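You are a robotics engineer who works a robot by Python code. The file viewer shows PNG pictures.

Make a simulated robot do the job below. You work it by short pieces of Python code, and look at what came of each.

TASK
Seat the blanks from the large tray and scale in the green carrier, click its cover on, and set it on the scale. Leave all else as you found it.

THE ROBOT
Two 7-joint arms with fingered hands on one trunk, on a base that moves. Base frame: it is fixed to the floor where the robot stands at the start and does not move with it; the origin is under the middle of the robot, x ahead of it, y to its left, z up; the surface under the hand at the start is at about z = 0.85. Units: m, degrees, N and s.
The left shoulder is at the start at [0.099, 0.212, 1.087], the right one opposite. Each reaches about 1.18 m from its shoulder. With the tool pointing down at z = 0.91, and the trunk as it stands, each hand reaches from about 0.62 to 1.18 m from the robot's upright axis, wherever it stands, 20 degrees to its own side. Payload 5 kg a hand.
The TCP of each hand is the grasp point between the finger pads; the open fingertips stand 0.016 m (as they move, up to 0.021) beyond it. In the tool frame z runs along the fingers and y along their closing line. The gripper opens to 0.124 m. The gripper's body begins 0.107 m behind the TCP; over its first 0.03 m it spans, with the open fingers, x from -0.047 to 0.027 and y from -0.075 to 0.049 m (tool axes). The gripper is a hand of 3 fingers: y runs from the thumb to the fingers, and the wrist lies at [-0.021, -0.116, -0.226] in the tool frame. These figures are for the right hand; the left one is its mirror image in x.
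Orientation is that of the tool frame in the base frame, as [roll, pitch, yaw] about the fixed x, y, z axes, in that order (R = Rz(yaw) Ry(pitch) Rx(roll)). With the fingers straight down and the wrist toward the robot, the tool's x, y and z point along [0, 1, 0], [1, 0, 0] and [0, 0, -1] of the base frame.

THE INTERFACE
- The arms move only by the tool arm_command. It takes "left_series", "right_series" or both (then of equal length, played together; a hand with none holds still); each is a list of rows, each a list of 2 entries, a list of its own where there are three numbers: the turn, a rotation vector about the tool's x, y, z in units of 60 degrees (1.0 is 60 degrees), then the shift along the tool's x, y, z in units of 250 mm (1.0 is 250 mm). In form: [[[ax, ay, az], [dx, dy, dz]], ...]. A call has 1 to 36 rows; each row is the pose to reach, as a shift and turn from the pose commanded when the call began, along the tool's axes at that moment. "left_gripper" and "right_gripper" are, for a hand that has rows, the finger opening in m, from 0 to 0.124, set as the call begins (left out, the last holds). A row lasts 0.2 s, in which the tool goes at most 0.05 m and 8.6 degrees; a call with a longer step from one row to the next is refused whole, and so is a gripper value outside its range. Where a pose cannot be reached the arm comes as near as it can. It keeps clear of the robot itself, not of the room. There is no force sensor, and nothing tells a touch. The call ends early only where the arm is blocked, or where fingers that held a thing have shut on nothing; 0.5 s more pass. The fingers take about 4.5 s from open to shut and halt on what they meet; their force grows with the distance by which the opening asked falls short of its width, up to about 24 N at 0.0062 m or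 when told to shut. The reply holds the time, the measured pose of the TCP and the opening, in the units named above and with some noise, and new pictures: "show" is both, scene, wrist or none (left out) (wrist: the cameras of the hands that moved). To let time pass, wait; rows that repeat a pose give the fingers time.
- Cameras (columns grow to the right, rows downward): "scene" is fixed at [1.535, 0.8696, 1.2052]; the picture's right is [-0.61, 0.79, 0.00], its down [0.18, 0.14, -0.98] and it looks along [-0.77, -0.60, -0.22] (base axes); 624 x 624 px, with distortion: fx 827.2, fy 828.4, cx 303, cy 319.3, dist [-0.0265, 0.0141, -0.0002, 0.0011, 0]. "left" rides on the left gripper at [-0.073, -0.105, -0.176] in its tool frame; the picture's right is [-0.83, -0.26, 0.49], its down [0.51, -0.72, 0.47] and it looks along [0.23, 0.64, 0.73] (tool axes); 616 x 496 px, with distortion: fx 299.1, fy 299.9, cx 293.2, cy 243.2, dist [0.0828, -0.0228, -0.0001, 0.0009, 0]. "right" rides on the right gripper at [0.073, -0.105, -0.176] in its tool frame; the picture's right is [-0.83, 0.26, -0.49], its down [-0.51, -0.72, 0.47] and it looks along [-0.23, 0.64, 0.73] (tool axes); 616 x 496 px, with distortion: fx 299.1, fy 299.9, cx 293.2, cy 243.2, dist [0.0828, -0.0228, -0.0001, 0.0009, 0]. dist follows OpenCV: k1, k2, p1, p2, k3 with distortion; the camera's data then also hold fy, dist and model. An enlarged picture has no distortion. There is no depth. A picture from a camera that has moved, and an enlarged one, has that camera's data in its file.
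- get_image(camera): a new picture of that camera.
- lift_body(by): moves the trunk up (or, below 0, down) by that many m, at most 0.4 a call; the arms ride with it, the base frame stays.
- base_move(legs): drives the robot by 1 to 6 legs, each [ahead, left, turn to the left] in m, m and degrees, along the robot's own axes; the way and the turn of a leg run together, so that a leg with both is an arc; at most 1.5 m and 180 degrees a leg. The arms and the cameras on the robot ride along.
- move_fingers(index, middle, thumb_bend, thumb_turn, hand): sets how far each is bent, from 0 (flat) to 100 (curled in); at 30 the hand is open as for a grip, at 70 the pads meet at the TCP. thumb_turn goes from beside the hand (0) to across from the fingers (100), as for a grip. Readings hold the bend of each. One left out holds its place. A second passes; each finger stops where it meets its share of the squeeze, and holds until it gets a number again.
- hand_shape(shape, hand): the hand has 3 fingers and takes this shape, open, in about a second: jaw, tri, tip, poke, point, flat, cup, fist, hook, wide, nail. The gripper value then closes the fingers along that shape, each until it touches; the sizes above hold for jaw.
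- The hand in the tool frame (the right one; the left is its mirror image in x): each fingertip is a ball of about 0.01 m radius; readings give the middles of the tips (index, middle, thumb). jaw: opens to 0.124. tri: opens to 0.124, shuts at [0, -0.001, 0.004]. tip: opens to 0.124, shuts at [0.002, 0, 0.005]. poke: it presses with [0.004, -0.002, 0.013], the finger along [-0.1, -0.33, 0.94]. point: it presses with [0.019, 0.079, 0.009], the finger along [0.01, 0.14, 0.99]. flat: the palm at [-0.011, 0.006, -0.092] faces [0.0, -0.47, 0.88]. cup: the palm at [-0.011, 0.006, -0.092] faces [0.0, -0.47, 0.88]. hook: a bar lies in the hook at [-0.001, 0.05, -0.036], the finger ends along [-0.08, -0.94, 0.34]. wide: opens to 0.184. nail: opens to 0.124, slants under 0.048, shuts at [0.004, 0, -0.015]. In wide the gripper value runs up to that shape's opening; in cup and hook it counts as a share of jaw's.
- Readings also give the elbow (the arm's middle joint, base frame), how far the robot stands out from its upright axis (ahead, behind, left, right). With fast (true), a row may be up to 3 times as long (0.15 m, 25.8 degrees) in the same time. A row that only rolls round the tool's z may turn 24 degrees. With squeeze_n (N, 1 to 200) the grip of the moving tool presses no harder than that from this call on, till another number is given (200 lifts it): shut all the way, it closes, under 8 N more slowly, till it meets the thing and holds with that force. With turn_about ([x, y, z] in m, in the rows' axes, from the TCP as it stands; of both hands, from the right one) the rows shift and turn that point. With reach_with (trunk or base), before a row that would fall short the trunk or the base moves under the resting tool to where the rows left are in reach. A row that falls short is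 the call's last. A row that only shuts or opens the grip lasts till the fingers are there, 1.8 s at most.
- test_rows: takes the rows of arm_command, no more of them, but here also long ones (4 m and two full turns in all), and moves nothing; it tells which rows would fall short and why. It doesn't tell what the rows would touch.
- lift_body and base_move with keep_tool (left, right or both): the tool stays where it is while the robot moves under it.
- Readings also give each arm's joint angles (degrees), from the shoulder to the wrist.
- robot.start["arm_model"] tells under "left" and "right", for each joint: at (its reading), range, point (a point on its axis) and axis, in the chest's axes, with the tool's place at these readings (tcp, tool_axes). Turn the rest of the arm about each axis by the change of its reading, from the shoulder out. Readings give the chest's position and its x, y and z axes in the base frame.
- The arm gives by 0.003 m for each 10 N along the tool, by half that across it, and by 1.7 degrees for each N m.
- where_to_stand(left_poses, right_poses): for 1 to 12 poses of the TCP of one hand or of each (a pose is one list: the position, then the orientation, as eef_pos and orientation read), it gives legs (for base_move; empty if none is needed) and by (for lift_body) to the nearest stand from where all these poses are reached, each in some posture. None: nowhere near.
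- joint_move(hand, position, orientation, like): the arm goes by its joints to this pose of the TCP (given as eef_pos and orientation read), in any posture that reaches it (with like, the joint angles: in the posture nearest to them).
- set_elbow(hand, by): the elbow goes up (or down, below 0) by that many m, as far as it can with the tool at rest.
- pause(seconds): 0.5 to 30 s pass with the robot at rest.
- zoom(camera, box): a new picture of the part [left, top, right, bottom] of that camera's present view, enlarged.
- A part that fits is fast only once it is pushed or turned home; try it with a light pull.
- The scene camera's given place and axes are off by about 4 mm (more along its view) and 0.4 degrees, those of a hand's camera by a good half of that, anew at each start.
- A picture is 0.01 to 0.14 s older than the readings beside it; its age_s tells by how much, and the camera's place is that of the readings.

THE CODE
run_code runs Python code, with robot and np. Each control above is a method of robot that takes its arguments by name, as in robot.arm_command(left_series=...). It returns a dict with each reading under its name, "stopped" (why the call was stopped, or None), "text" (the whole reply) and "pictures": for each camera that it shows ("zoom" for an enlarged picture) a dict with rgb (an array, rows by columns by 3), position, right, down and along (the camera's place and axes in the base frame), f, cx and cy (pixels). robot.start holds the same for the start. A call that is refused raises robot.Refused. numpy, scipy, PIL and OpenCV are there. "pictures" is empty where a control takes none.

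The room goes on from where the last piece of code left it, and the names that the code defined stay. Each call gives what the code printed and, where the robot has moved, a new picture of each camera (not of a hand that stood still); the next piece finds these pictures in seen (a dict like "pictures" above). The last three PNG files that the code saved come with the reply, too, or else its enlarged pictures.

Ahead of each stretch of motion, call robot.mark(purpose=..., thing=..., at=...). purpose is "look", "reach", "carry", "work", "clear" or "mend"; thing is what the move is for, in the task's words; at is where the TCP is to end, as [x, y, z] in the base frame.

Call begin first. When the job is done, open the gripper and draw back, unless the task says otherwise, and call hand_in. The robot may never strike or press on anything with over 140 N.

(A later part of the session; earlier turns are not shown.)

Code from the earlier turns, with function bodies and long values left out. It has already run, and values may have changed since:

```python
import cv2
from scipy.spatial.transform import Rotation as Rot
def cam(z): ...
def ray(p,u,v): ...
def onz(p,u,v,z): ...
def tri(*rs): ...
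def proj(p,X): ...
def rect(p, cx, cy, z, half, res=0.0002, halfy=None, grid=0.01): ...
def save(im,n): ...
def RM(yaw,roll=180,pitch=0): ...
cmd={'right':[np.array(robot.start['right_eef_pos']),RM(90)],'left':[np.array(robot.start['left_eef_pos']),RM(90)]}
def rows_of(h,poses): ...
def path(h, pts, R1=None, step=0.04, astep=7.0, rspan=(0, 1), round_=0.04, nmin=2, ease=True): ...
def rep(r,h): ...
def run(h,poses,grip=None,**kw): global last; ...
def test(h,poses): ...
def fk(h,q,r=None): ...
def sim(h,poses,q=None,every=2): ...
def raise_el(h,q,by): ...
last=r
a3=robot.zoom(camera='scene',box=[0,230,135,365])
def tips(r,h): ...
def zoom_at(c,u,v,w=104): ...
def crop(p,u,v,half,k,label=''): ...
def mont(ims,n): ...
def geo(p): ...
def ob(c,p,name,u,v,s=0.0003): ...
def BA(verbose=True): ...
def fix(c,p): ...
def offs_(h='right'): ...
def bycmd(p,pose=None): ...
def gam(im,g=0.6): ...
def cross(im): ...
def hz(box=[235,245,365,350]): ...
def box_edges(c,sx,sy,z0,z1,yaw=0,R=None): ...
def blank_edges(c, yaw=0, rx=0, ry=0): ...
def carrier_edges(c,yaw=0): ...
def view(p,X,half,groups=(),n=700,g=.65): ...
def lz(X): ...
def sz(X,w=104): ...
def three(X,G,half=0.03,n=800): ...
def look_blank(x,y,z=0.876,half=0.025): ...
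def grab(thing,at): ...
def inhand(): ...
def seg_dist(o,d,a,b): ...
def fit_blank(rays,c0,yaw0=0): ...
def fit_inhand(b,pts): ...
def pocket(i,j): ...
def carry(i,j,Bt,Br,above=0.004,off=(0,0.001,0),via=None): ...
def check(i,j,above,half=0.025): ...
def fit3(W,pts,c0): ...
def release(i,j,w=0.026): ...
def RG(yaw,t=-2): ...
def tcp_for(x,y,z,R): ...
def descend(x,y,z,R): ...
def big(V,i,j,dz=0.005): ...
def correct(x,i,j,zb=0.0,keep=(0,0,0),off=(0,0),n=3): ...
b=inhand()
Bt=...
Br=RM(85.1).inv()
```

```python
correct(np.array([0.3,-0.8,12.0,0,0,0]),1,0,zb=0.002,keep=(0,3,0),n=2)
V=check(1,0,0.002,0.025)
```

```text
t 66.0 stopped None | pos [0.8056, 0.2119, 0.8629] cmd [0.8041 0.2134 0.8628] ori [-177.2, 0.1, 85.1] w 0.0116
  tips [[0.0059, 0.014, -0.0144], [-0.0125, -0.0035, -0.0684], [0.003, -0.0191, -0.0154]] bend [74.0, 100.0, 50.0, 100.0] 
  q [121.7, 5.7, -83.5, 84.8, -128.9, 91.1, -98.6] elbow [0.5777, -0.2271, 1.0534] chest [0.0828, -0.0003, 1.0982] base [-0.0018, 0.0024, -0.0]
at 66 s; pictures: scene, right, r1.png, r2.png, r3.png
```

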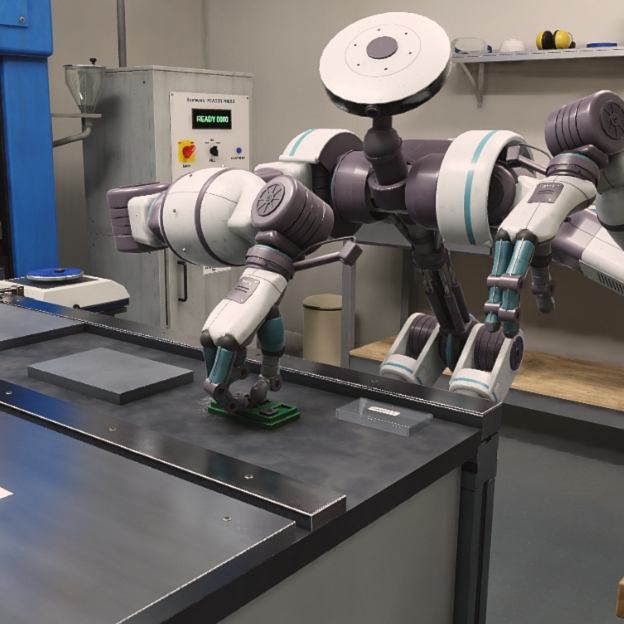

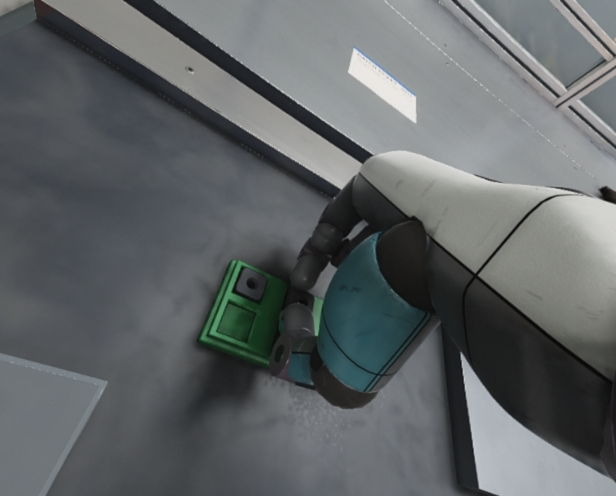

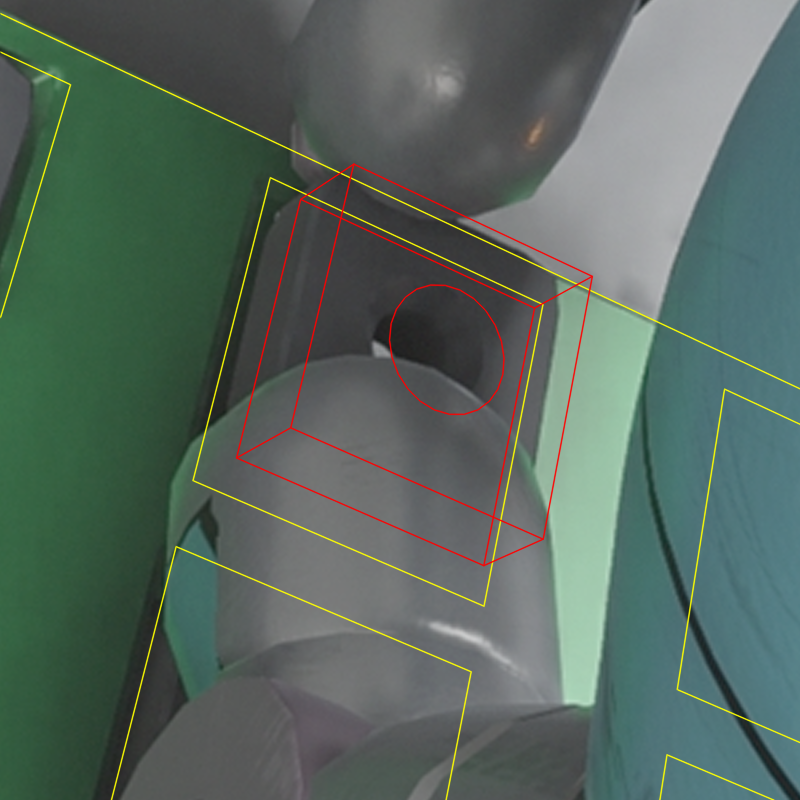

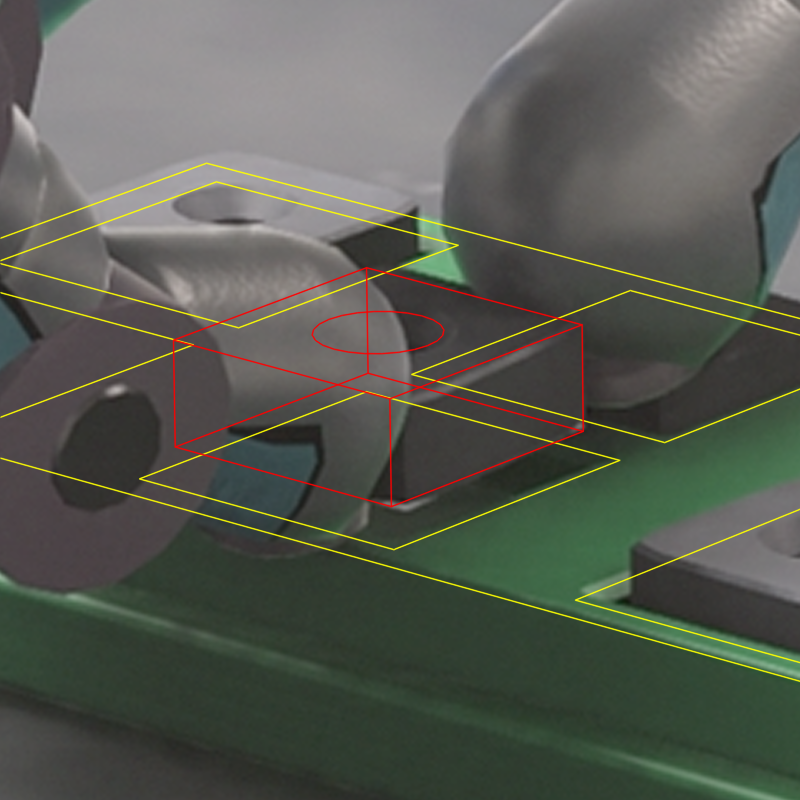

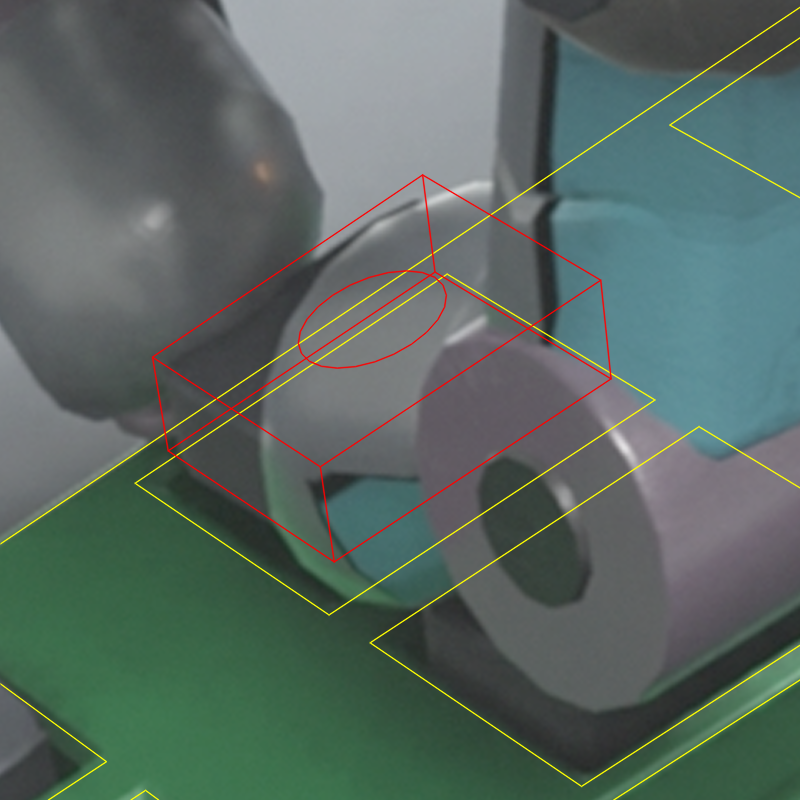

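```python
p,R=cmd['right']
r=run('right',[(p+[0.0003,-0.0006,-0.0002],R)])
V=check(1,0,0.002,0.025)
```

```text
t 66.3 stopped None | pos [0.8055, 0.212, 0.863] cmd [0.8044 0.2128 0.8626] ori [-177.2, 0.2, 85.2] w 0.0116
  tips [[0.0059, 0.014, -0.0144], [-0.0125, -0.0035, -0.0684], [0.003, -0.0191, -0.0154]] bend [74.0, 100.0, 50.0, 100.0] 
  q [121.7, 5.7, -83.5, 84.8, -128.9, 91.0, -98.6] elbow [0.5777, -0.2271, 1.0534] chest [0.0828, -0.0002, 1.0982] base [-0.0018, 0.0024, -0.0]
at 66 s; pictures: scene, r1.png, r2.png, r3.png
```

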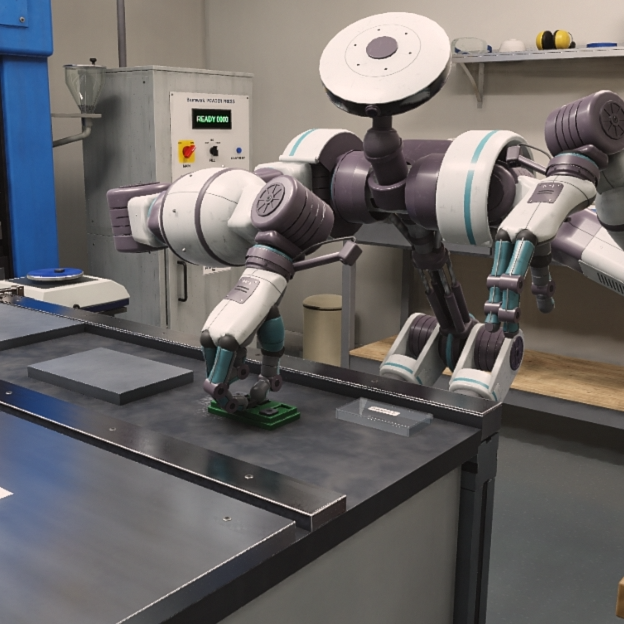

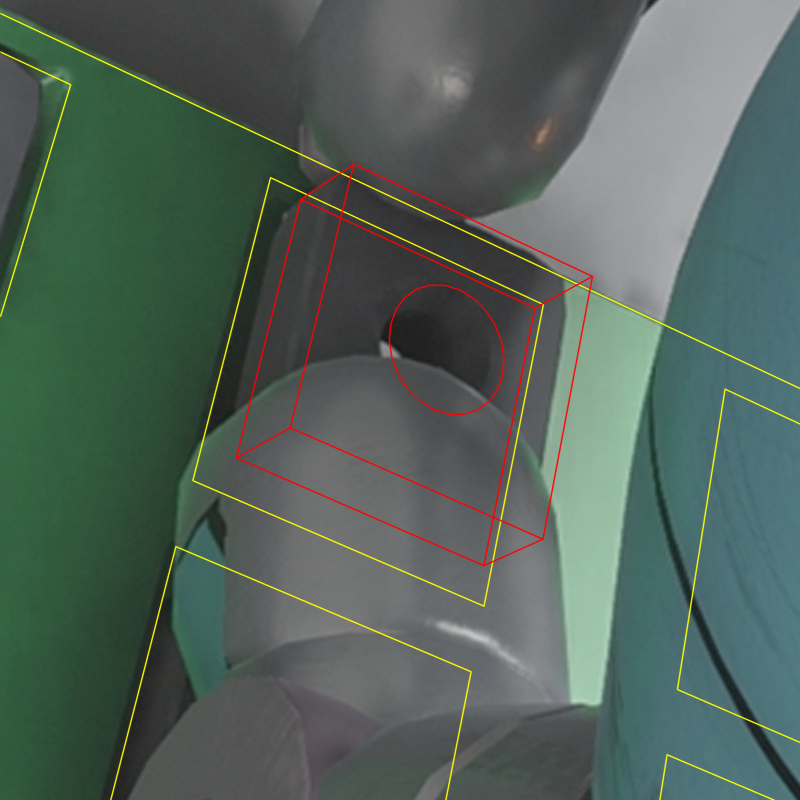

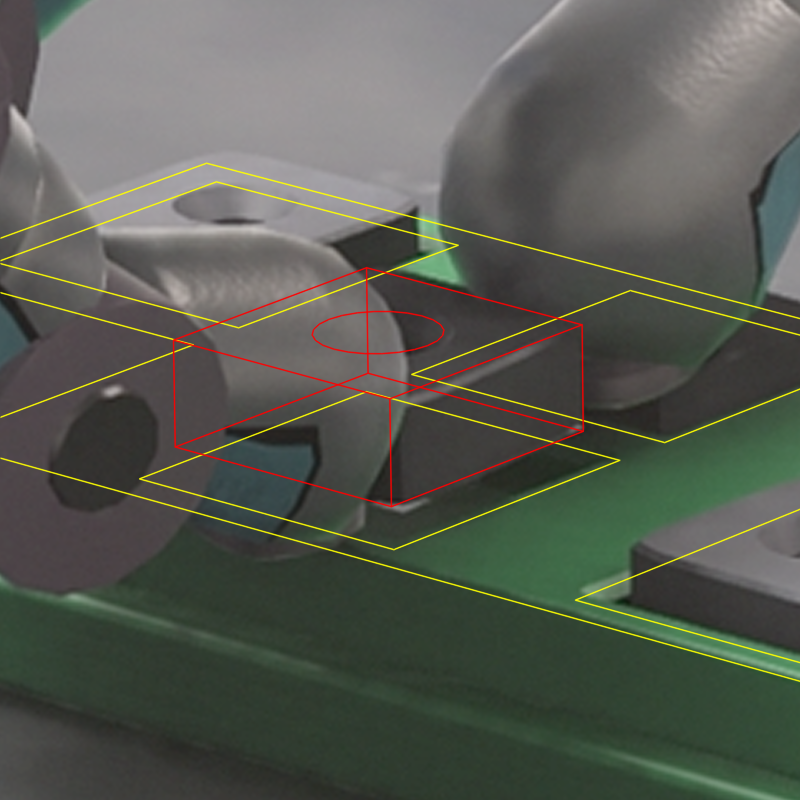

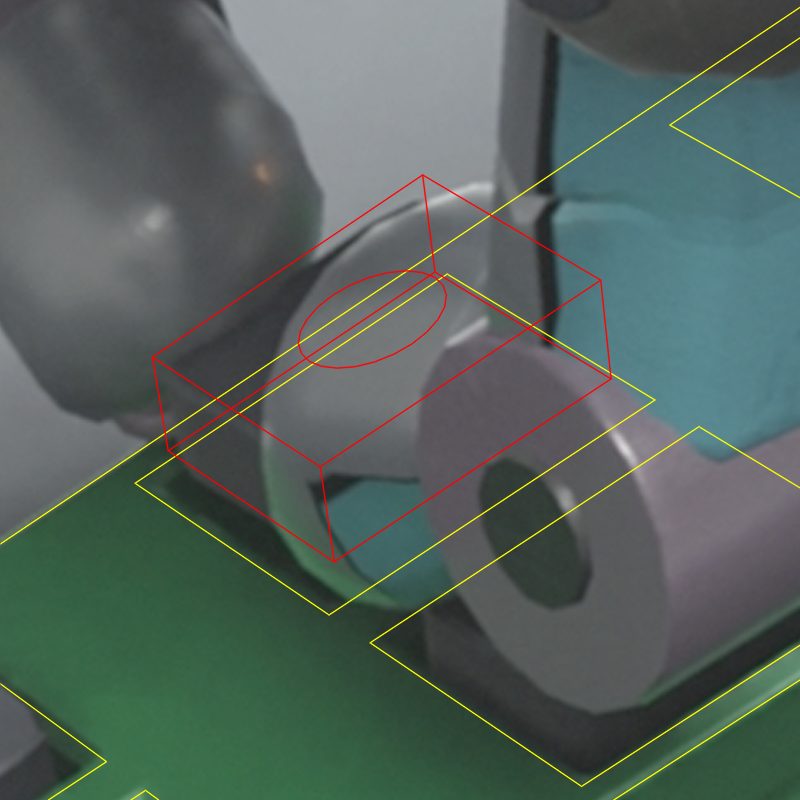

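```python
def release(i,j,w=0.026,d=(0,0,0)):
    robot.mark(purpose='clear',thing='blank in the green carrier',at=list(map(float,cmd['right'][0]+[0,0,0.03])))
    r=run('right',[(cmd['right'][0]+np.array(d),cmd['right'][1])],grip=w)
    return check(i,j,-0.004,0.025)
V=release(1,0,0.022,(0,-0.0002,0))
```

```text
t 67.5 stopped None | pos [0.8059, 0.2114, 0.8625] cmd [0.8044 0.2126 0.8626] ori [-177.2, 0.2, 85.2] w 0.0214
  tips [[0.0048, 0.0211, -0.0153], [-0.013, -0.0043, -0.0575], [0.0028, -0.022, -0.0163]] bend [72.0, 94.0, 50.0, 100.0] 
  q [121.7, 5.8, -83.5, 84.8, -128.9, 91.0, -98.7] elbow [0.5788, -0.2235, 1.0519] chest [0.0828, -0.0003, 1.0982] base [-0.0018, 0.0024, -0.0]
at 68 s; pictures: scene, right, r1.png, r2.png, r3.png
```

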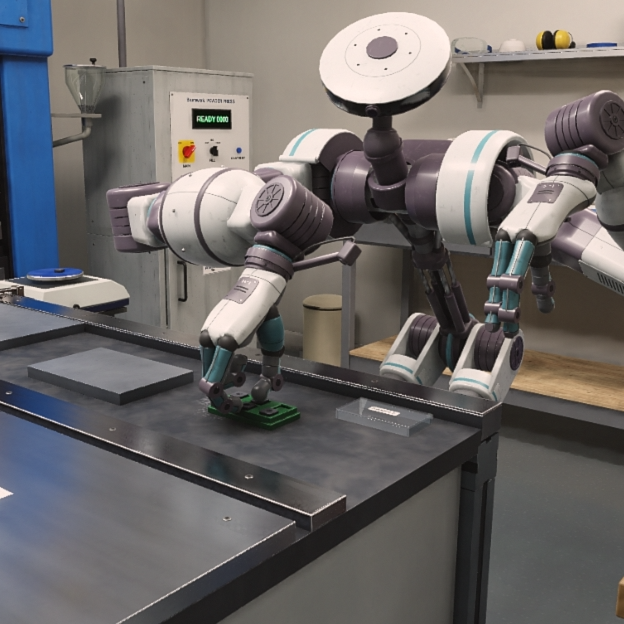

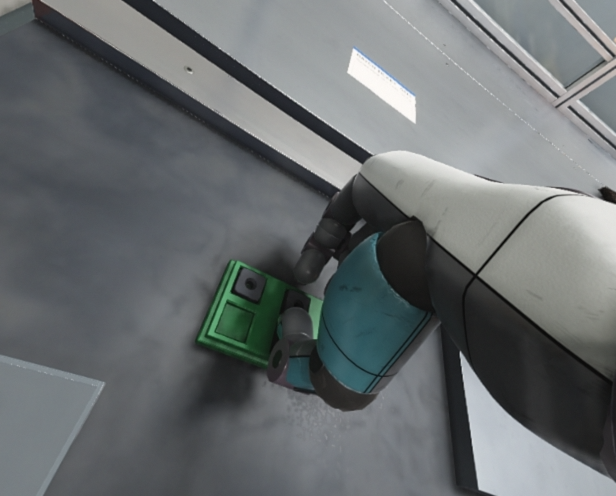

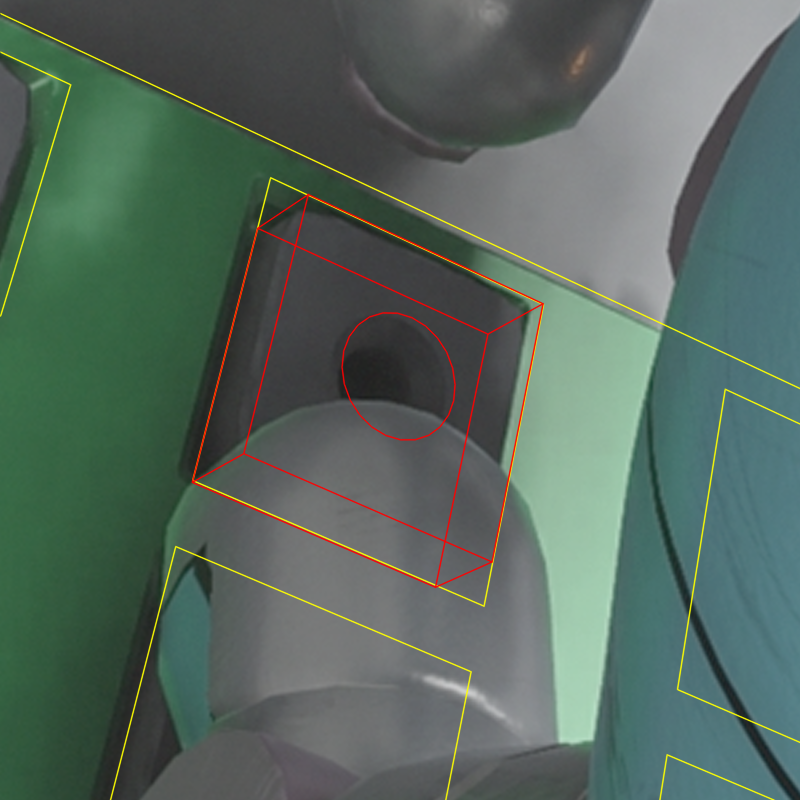

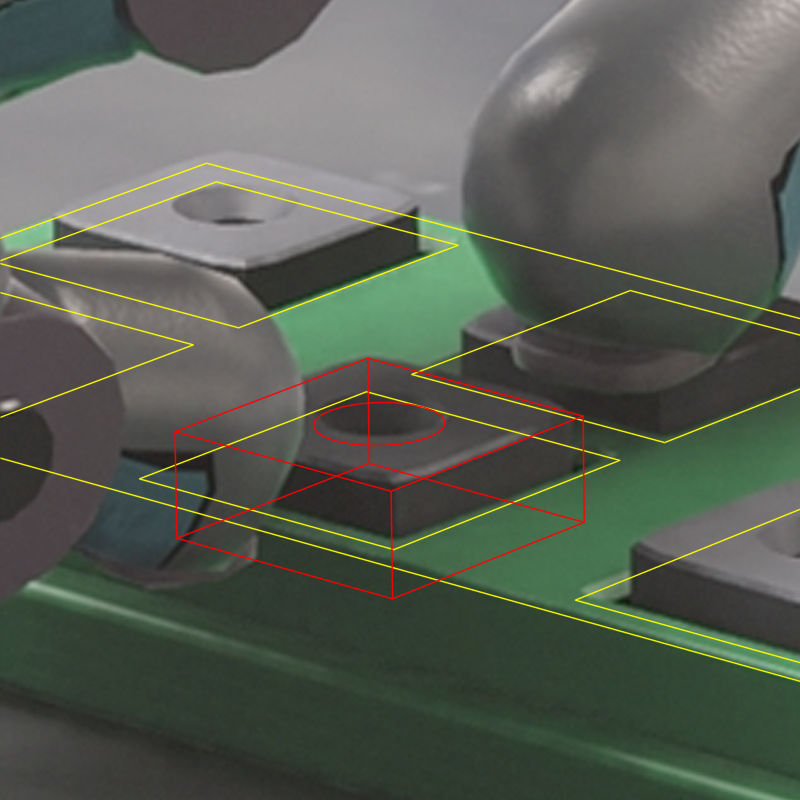

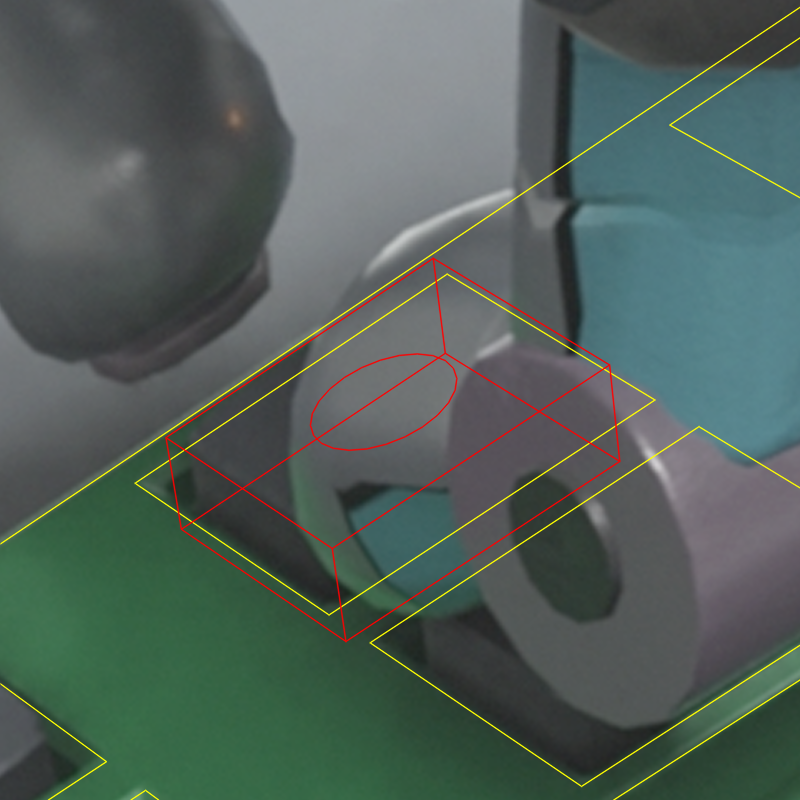

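```python
PL4=(cmd['right'][0].copy(),cmd['right'][1],Bt.copy())
print('offset used',cmd['right'][0]+cmd['right'][1].apply(Bt+[0,0,0.007])-pocket(1,0))
Rg=RG(6.8,0);tgt=tcp_for(0.7732,-0.5605,0.877,Rg);p=cmd['right'][0]
ps=path('right',[p+[0,0,0.04],tgt+[0,0.02,0.03],tgt],Rg,step=0.04,rspan=(0.05,0.95),round_=0.05)
t_=test('right',ps+[(tgt-[0,0,0.017],Rg)])
if 'every row' in t_['text']:
    robot.mark(purpose='reach',thing='fifth blank on the large tray',at=[float(tgt[0]),float(tgt[1]),0.861])
    r=run('right',ps,grip=0.030)
    b=look_blank(0.7732,-0.5605)
    F5=fix('right',bycmd(robot.get_image(camera='right')))
    e5=hz([440,354,616,496]);save(cv2.resize(gam(e5['rgb'],.8),None,fx=1.5,fy=1.5),'r2.png')
```

```text
offset used [-0.0003  0.001   0.0023]
every row is in reach
right fingertips at the last pose, as now bent (base frame): [[0.78, -0.582, 0.874], [0.759, -0.56, 0.918], [0.773, -0.54, 0.876]]
t 72.5 stopped None | pos [0.7738, -0.563, 0.8761] cmd [ 0.7718 -0.5612  0.877 ] ori [-179.8, 0.2, 6.9] w 0.0292
  tips [[0.0051, 0.0251, -0.014], [-0.0128, -0.0044, -0.0572], [0.0021, -0.0261, -0.0152]] bend [71.0, 93.0, 50.0, 100.0] 
  q [128.8, 65.0, -92.2, 93.5, -123.7, 103.0, -72.7] elbow [0.3307, -0.6275, 1.1015] chest [0.082, -0.0003, 1.1019] base [-0.0018, 0.0024, -0.0]
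at 73 s; pictures: scene, right, r1.png, r2.png
```

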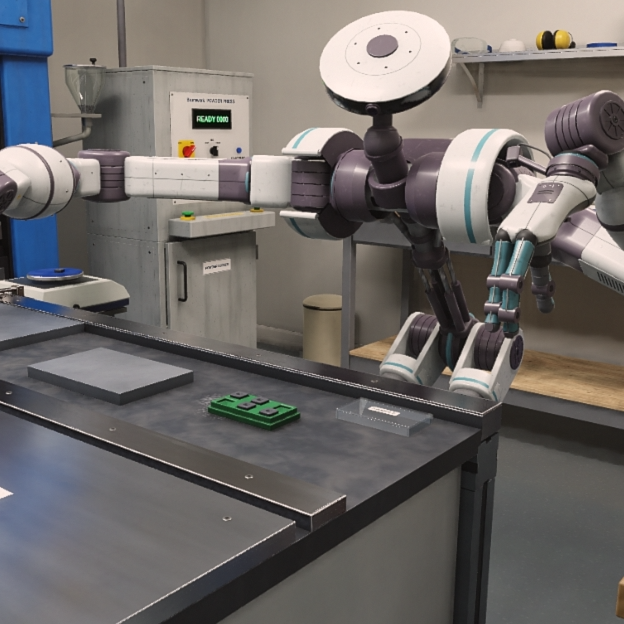

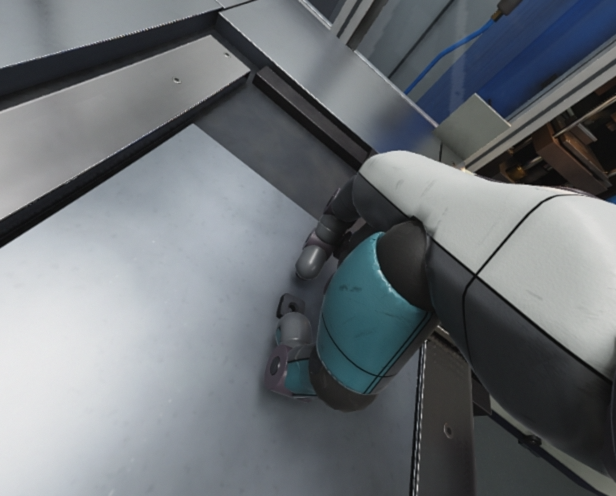

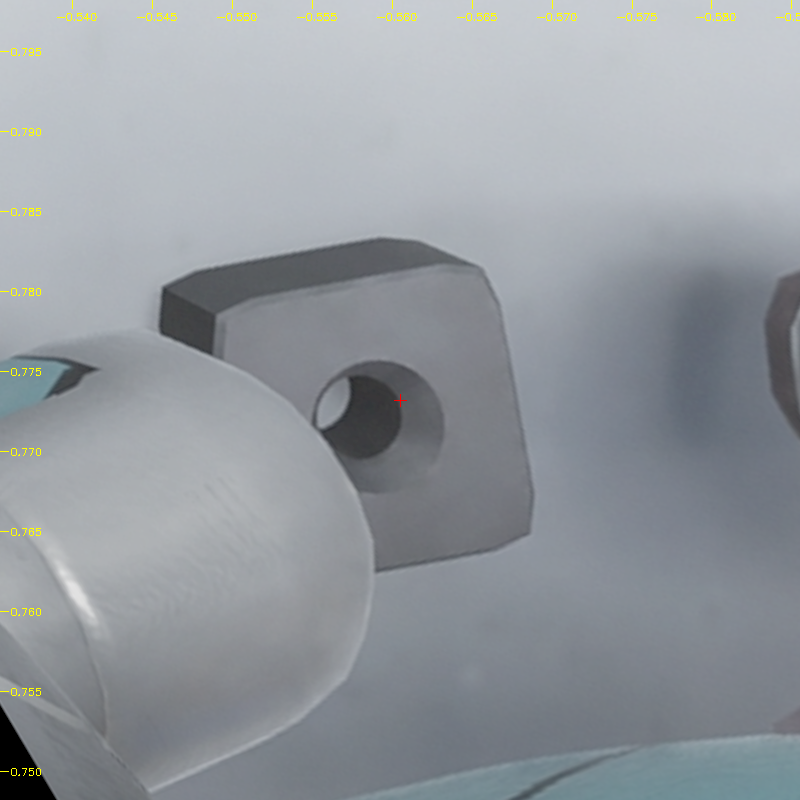

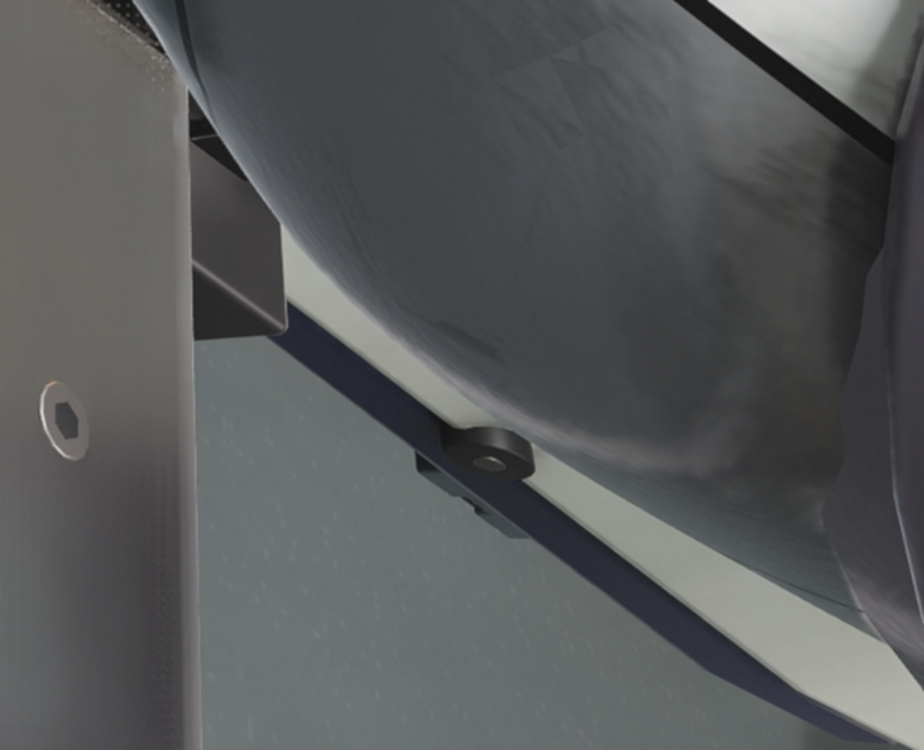

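```python
A3=fix('scene',a3)
print('knob',tri(ray(A3,356,357),ray(e5,489/1.5,464/1.5)))
descend(0.7716,-0.5591,0.8606,RG(6.8,0))
b=look_blank(0.7716,-0.5591)
print(last['left_eef_pos'])
```

```text
knob (array([ 0.4166, -0.6386,  0.8116]), [0.00023364262980530467, 0.0002336426298054839])
t 73.5 stopped None | pos [0.7708, -0.5603, 0.8623] cmd [ 0.7702 -0.5598  0.8606] ori [180.0, -0.1, 6.9] w 0.0296
  tips [[0.0053, 0.0248, -0.0151], [-0.0128, -0.0044, -0.0572], [0.0021, -0.0261, -0.0152]] bend [71.0, 93.0, 50.0, 100.0] 
  q [127.7, 65.1, -92.4, 94.1, -124.2, 102.2, -71.5] elbow [0.3338, -0.631, 1.097] chest [0.0818, -0.0001, 1.102] base [-0.0018, 0.0024, -0.0]
[0.5646, 0.4664, 0.9816]
at 74 s; pictures: scene, right, r1.png
```

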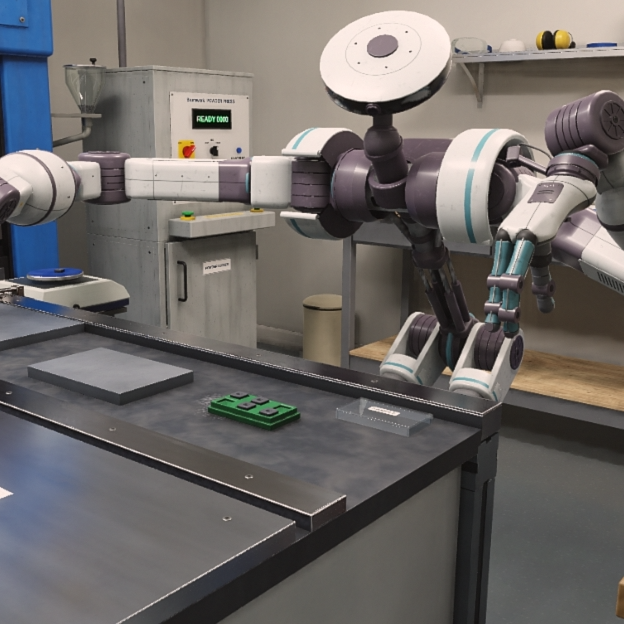

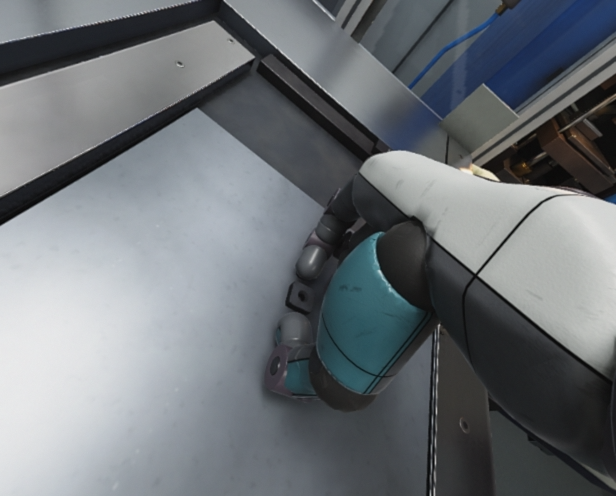

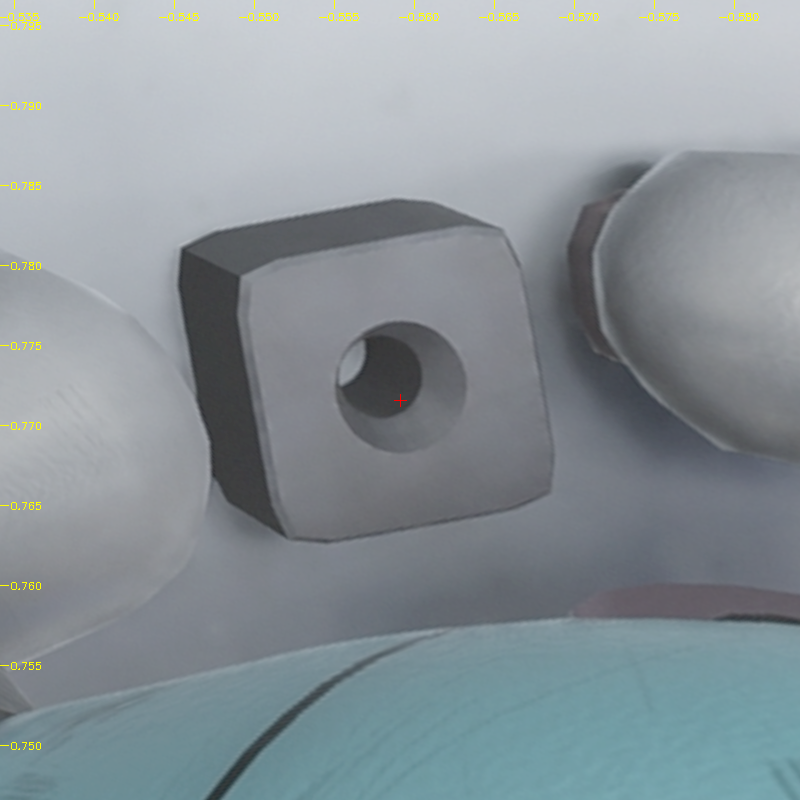

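```python
grab('fifth blank to the green carrier',[0.805,0.177,0.862])
b=inhand()
```

```text
t 75.2 stopped None | pos [0.7704, -0.5608, 0.8627] cmd [ 0.7702 -0.5598  0.8606] ori [-179.9, 0.0, 6.9] w 0.0135
  tips [[0.0053, 0.0153, -0.0142], [-0.0119, -0.0055, -0.064], [0.0032, -0.0188, -0.0174]] bend [74.0, 97.0, 50.0, 100.0] 
  q [127.6, 65.1, -92.4, 94.1, -124.1, 102.2, -71.5] elbow [0.3331, -0.6312, 1.0979] chest [0.082, -0.0002, 1.1019] base [-0.0018, 0.0024, -0.0]
t 76.2 stopped None | pos [0.7702, -0.56, 0.8812] cmd [ 0.7702 -0.5598  0.8806] ori [-179.9, 0.0, 6.9] w 0.0131
  tips [[0.0053, 0.0153, -0.0142], [-0.0118, -0.0028, -0.0697], [0.0032, -0.0188, -0.0174]] bend [74.0, 99.0, 50.0, 100.0] 
  q [128.7, 65.3, -91.6, 94.3, -123.7, 103.7, -72.5] elbow [0.3285, -0.6301, 1.1011] chest [0.0821, -0.0002, 1.1019] base [-0.0018, 0.0024, -0.0]
centre of picture [-0.003   0.0016  0.0135]
at 76 s; pictures: scene, right, r1.png
```

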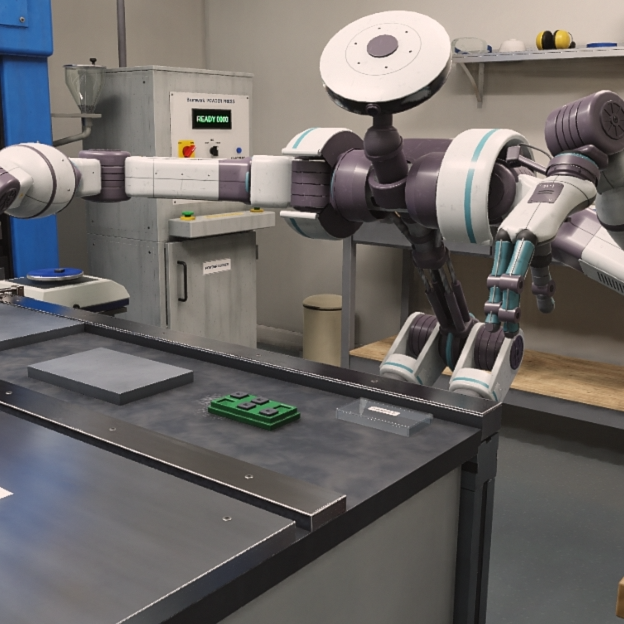

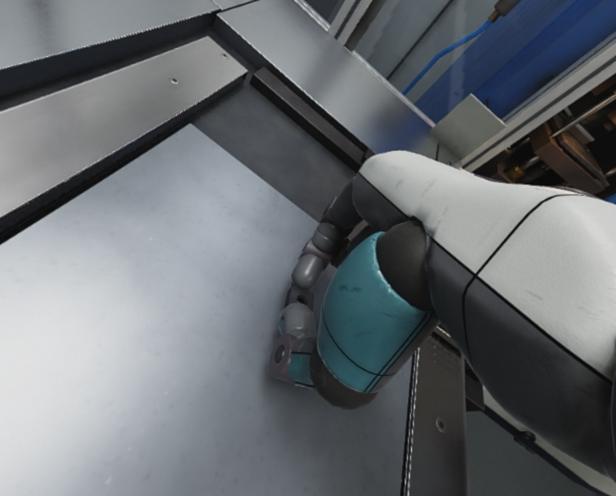

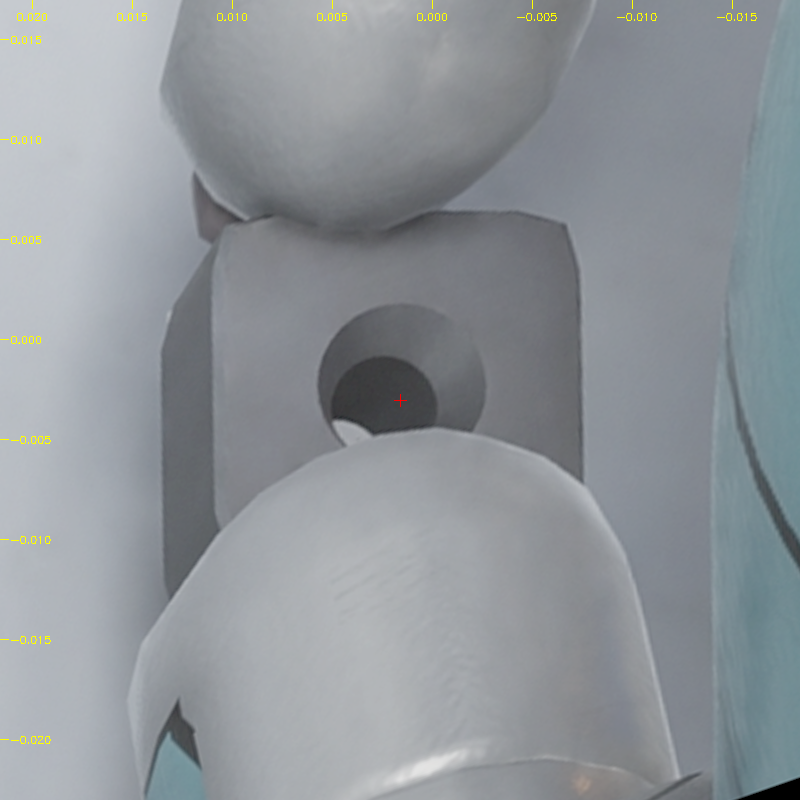

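```python
Bt=PL4[2]+RM(84.3).inv().apply([0.00075,0.00045,0])
Br=(Rot.from_euler('y',3,degrees=True)*RM(83.7)).inv()
carry(1,-1,Bt,Br,above=0.0055,off=(0.0001,0.001,0))
V=check(1,-1,0.005,0.025)
```

```text
t 81.5 stopped None | pos [0.8026, 0.1756, 0.8651] cmd [0.8037 0.1761 0.8658] ori [-177.0, 0.4, 83.6] w 0.0108
  tips [[0.0048, 0.014, -0.0138], [-0.0118, -0.0028, -0.0697], [0.0043, -0.0191, -0.0162]] bend [74.0, 99.0, 50.0, 100.0] 
  q [127.9, 9.9, -91.1, 88.5, -122.1, 87.0, -94.0] elbow [0.5768, -0.2567, 1.1003] chest [0.0833, 0.001, 1.0988] base [-0.0018, 0.0024, -0.0]
at 81 s; pictures: scene, right, r1.png, r2.png, r3.png
```

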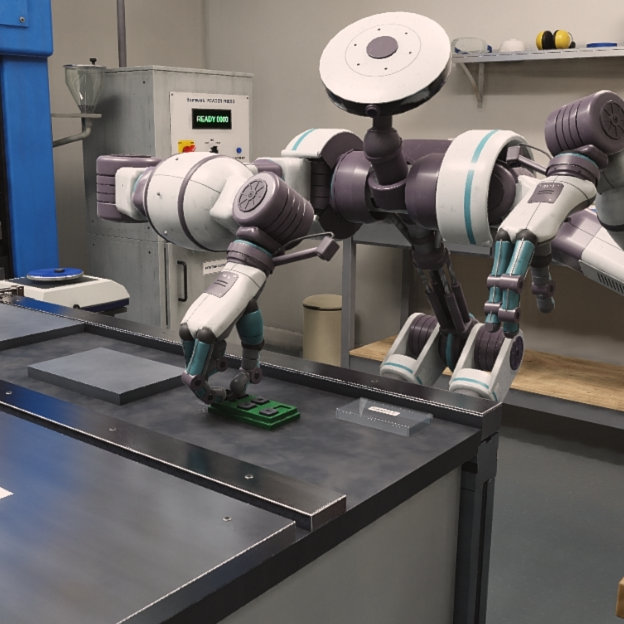

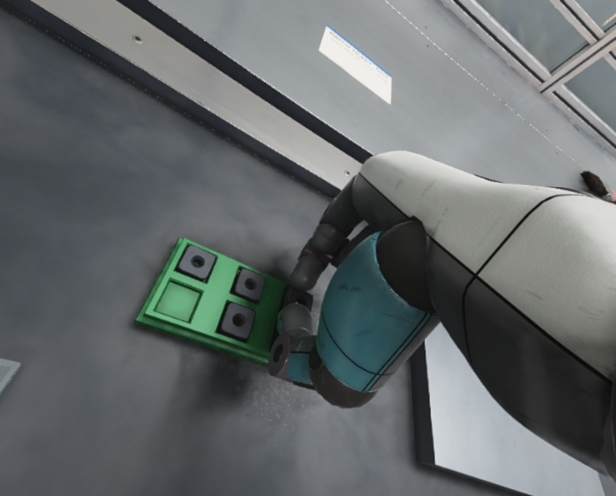

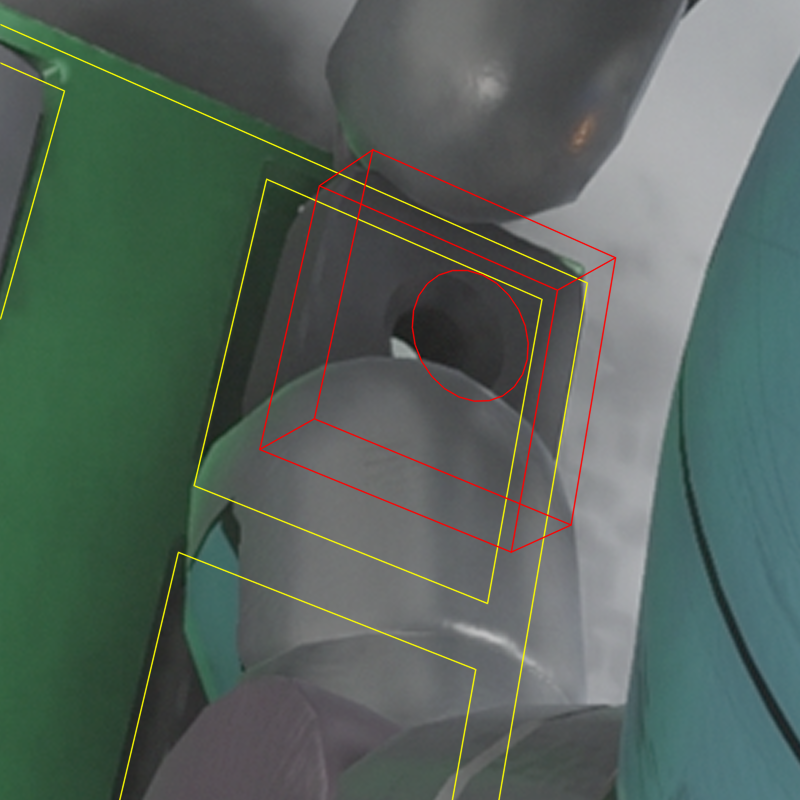

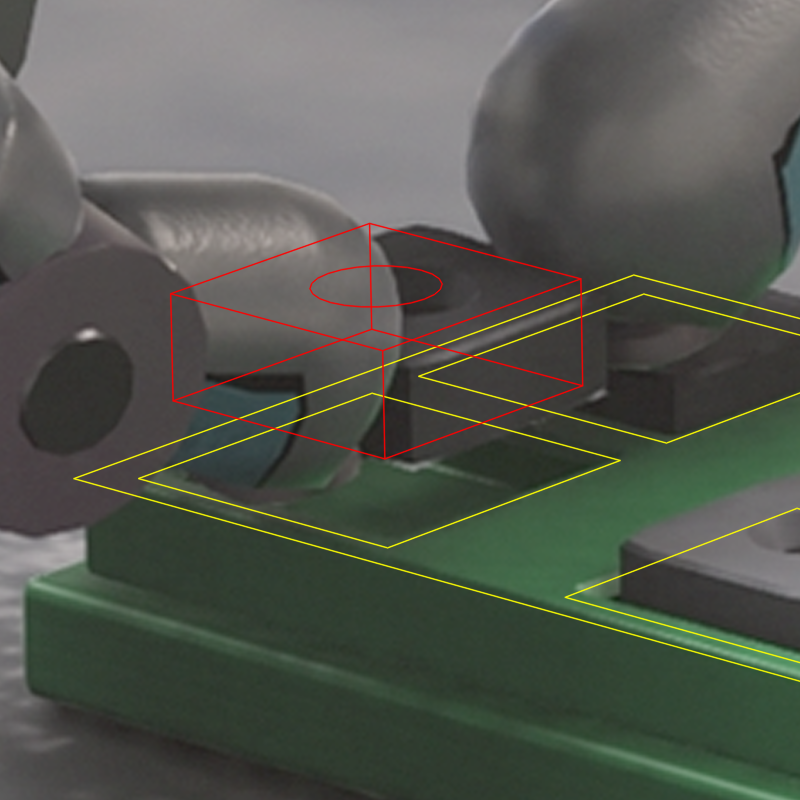

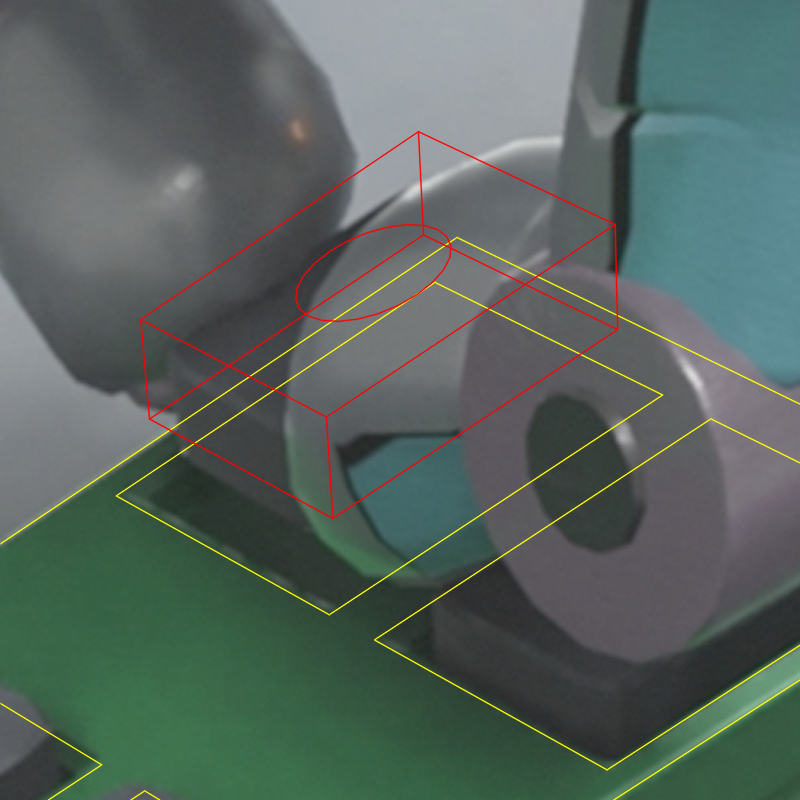

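```python
def shifted(v,du,dv):
    q=dict(v);q['cx']+=du;q['cy']+=dv;return q
V2=[shifted(V[0],-3,-18),shifted(V[1],3,-2),shifted(V[2],3,-1)]
x=fit3(V2,[{'LB':[(283,245),(245,400)],'RT':[(584,305),(560,440)],'FT':[(500,222),(560,260)],'C':[(386,322),(440,275),(503,370)]},
 {'LT':[(430,363),(590,303)],'LB':[(440,458),(595,396)],'vFL':[(411,375),(411,455)],'vNL':[(607,300),(607,385)],'NT':[(425,226),(490,241)]},
 {'LT':[(180,378),(280,428)],'LB':[(195,468),(295,520)],'FT':[(240,305),(380,205)]}],pocket(1,-1))
```

```text
top centre/mm, angles [-1.8215  1.0704 11.3552 -2.8876  3.1209 -2.3921] 
bottom centre [-2.2165  0.7339  4.3745] 
res [ 0.9  0.5 -1.  -1.3 -5.5  0.7 -2.6  1.6  2.6 -2.1  1.2  0.9  2.4  0.3
 -0.9  2.7  1.7 -1.9  2.8  0.4 -1.   2.   0.7  3.   1.5]
at 81 s; pictures: none, as the robot has not moved
```

```python
correct(x,1,-1,zb=0.002,keep=(-1.5,3,-1),off=(-0.0001,0),n=2)
V=check(1,-1,0.002,0.025)
```

```text
t 82.4 stopped None | pos [0.8065, 0.1744, 0.8646] cmd [0.8058 0.1756 0.8634] ori [-177.1, -1.1, 85.1] w 0.0108
  tips [[0.0048, 0.014, -0.0138], [-0.0118, -0.0028, -0.0697], [0.0043, -0.0191, -0.0162]] bend [74.0, 99.0, 50.0, 100.0] 
  q [127.4, 10.9, -90.7, 89.2, -122.5, 84.9, -94.9] elbow [0.5748, -0.2674, 1.0965] chest [0.0833, 0.0011, 1.0988] base [-0.0018, 0.0024, -0.0]
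at 82 s; pictures: scene, r1.png, r2.png, r3.png
```

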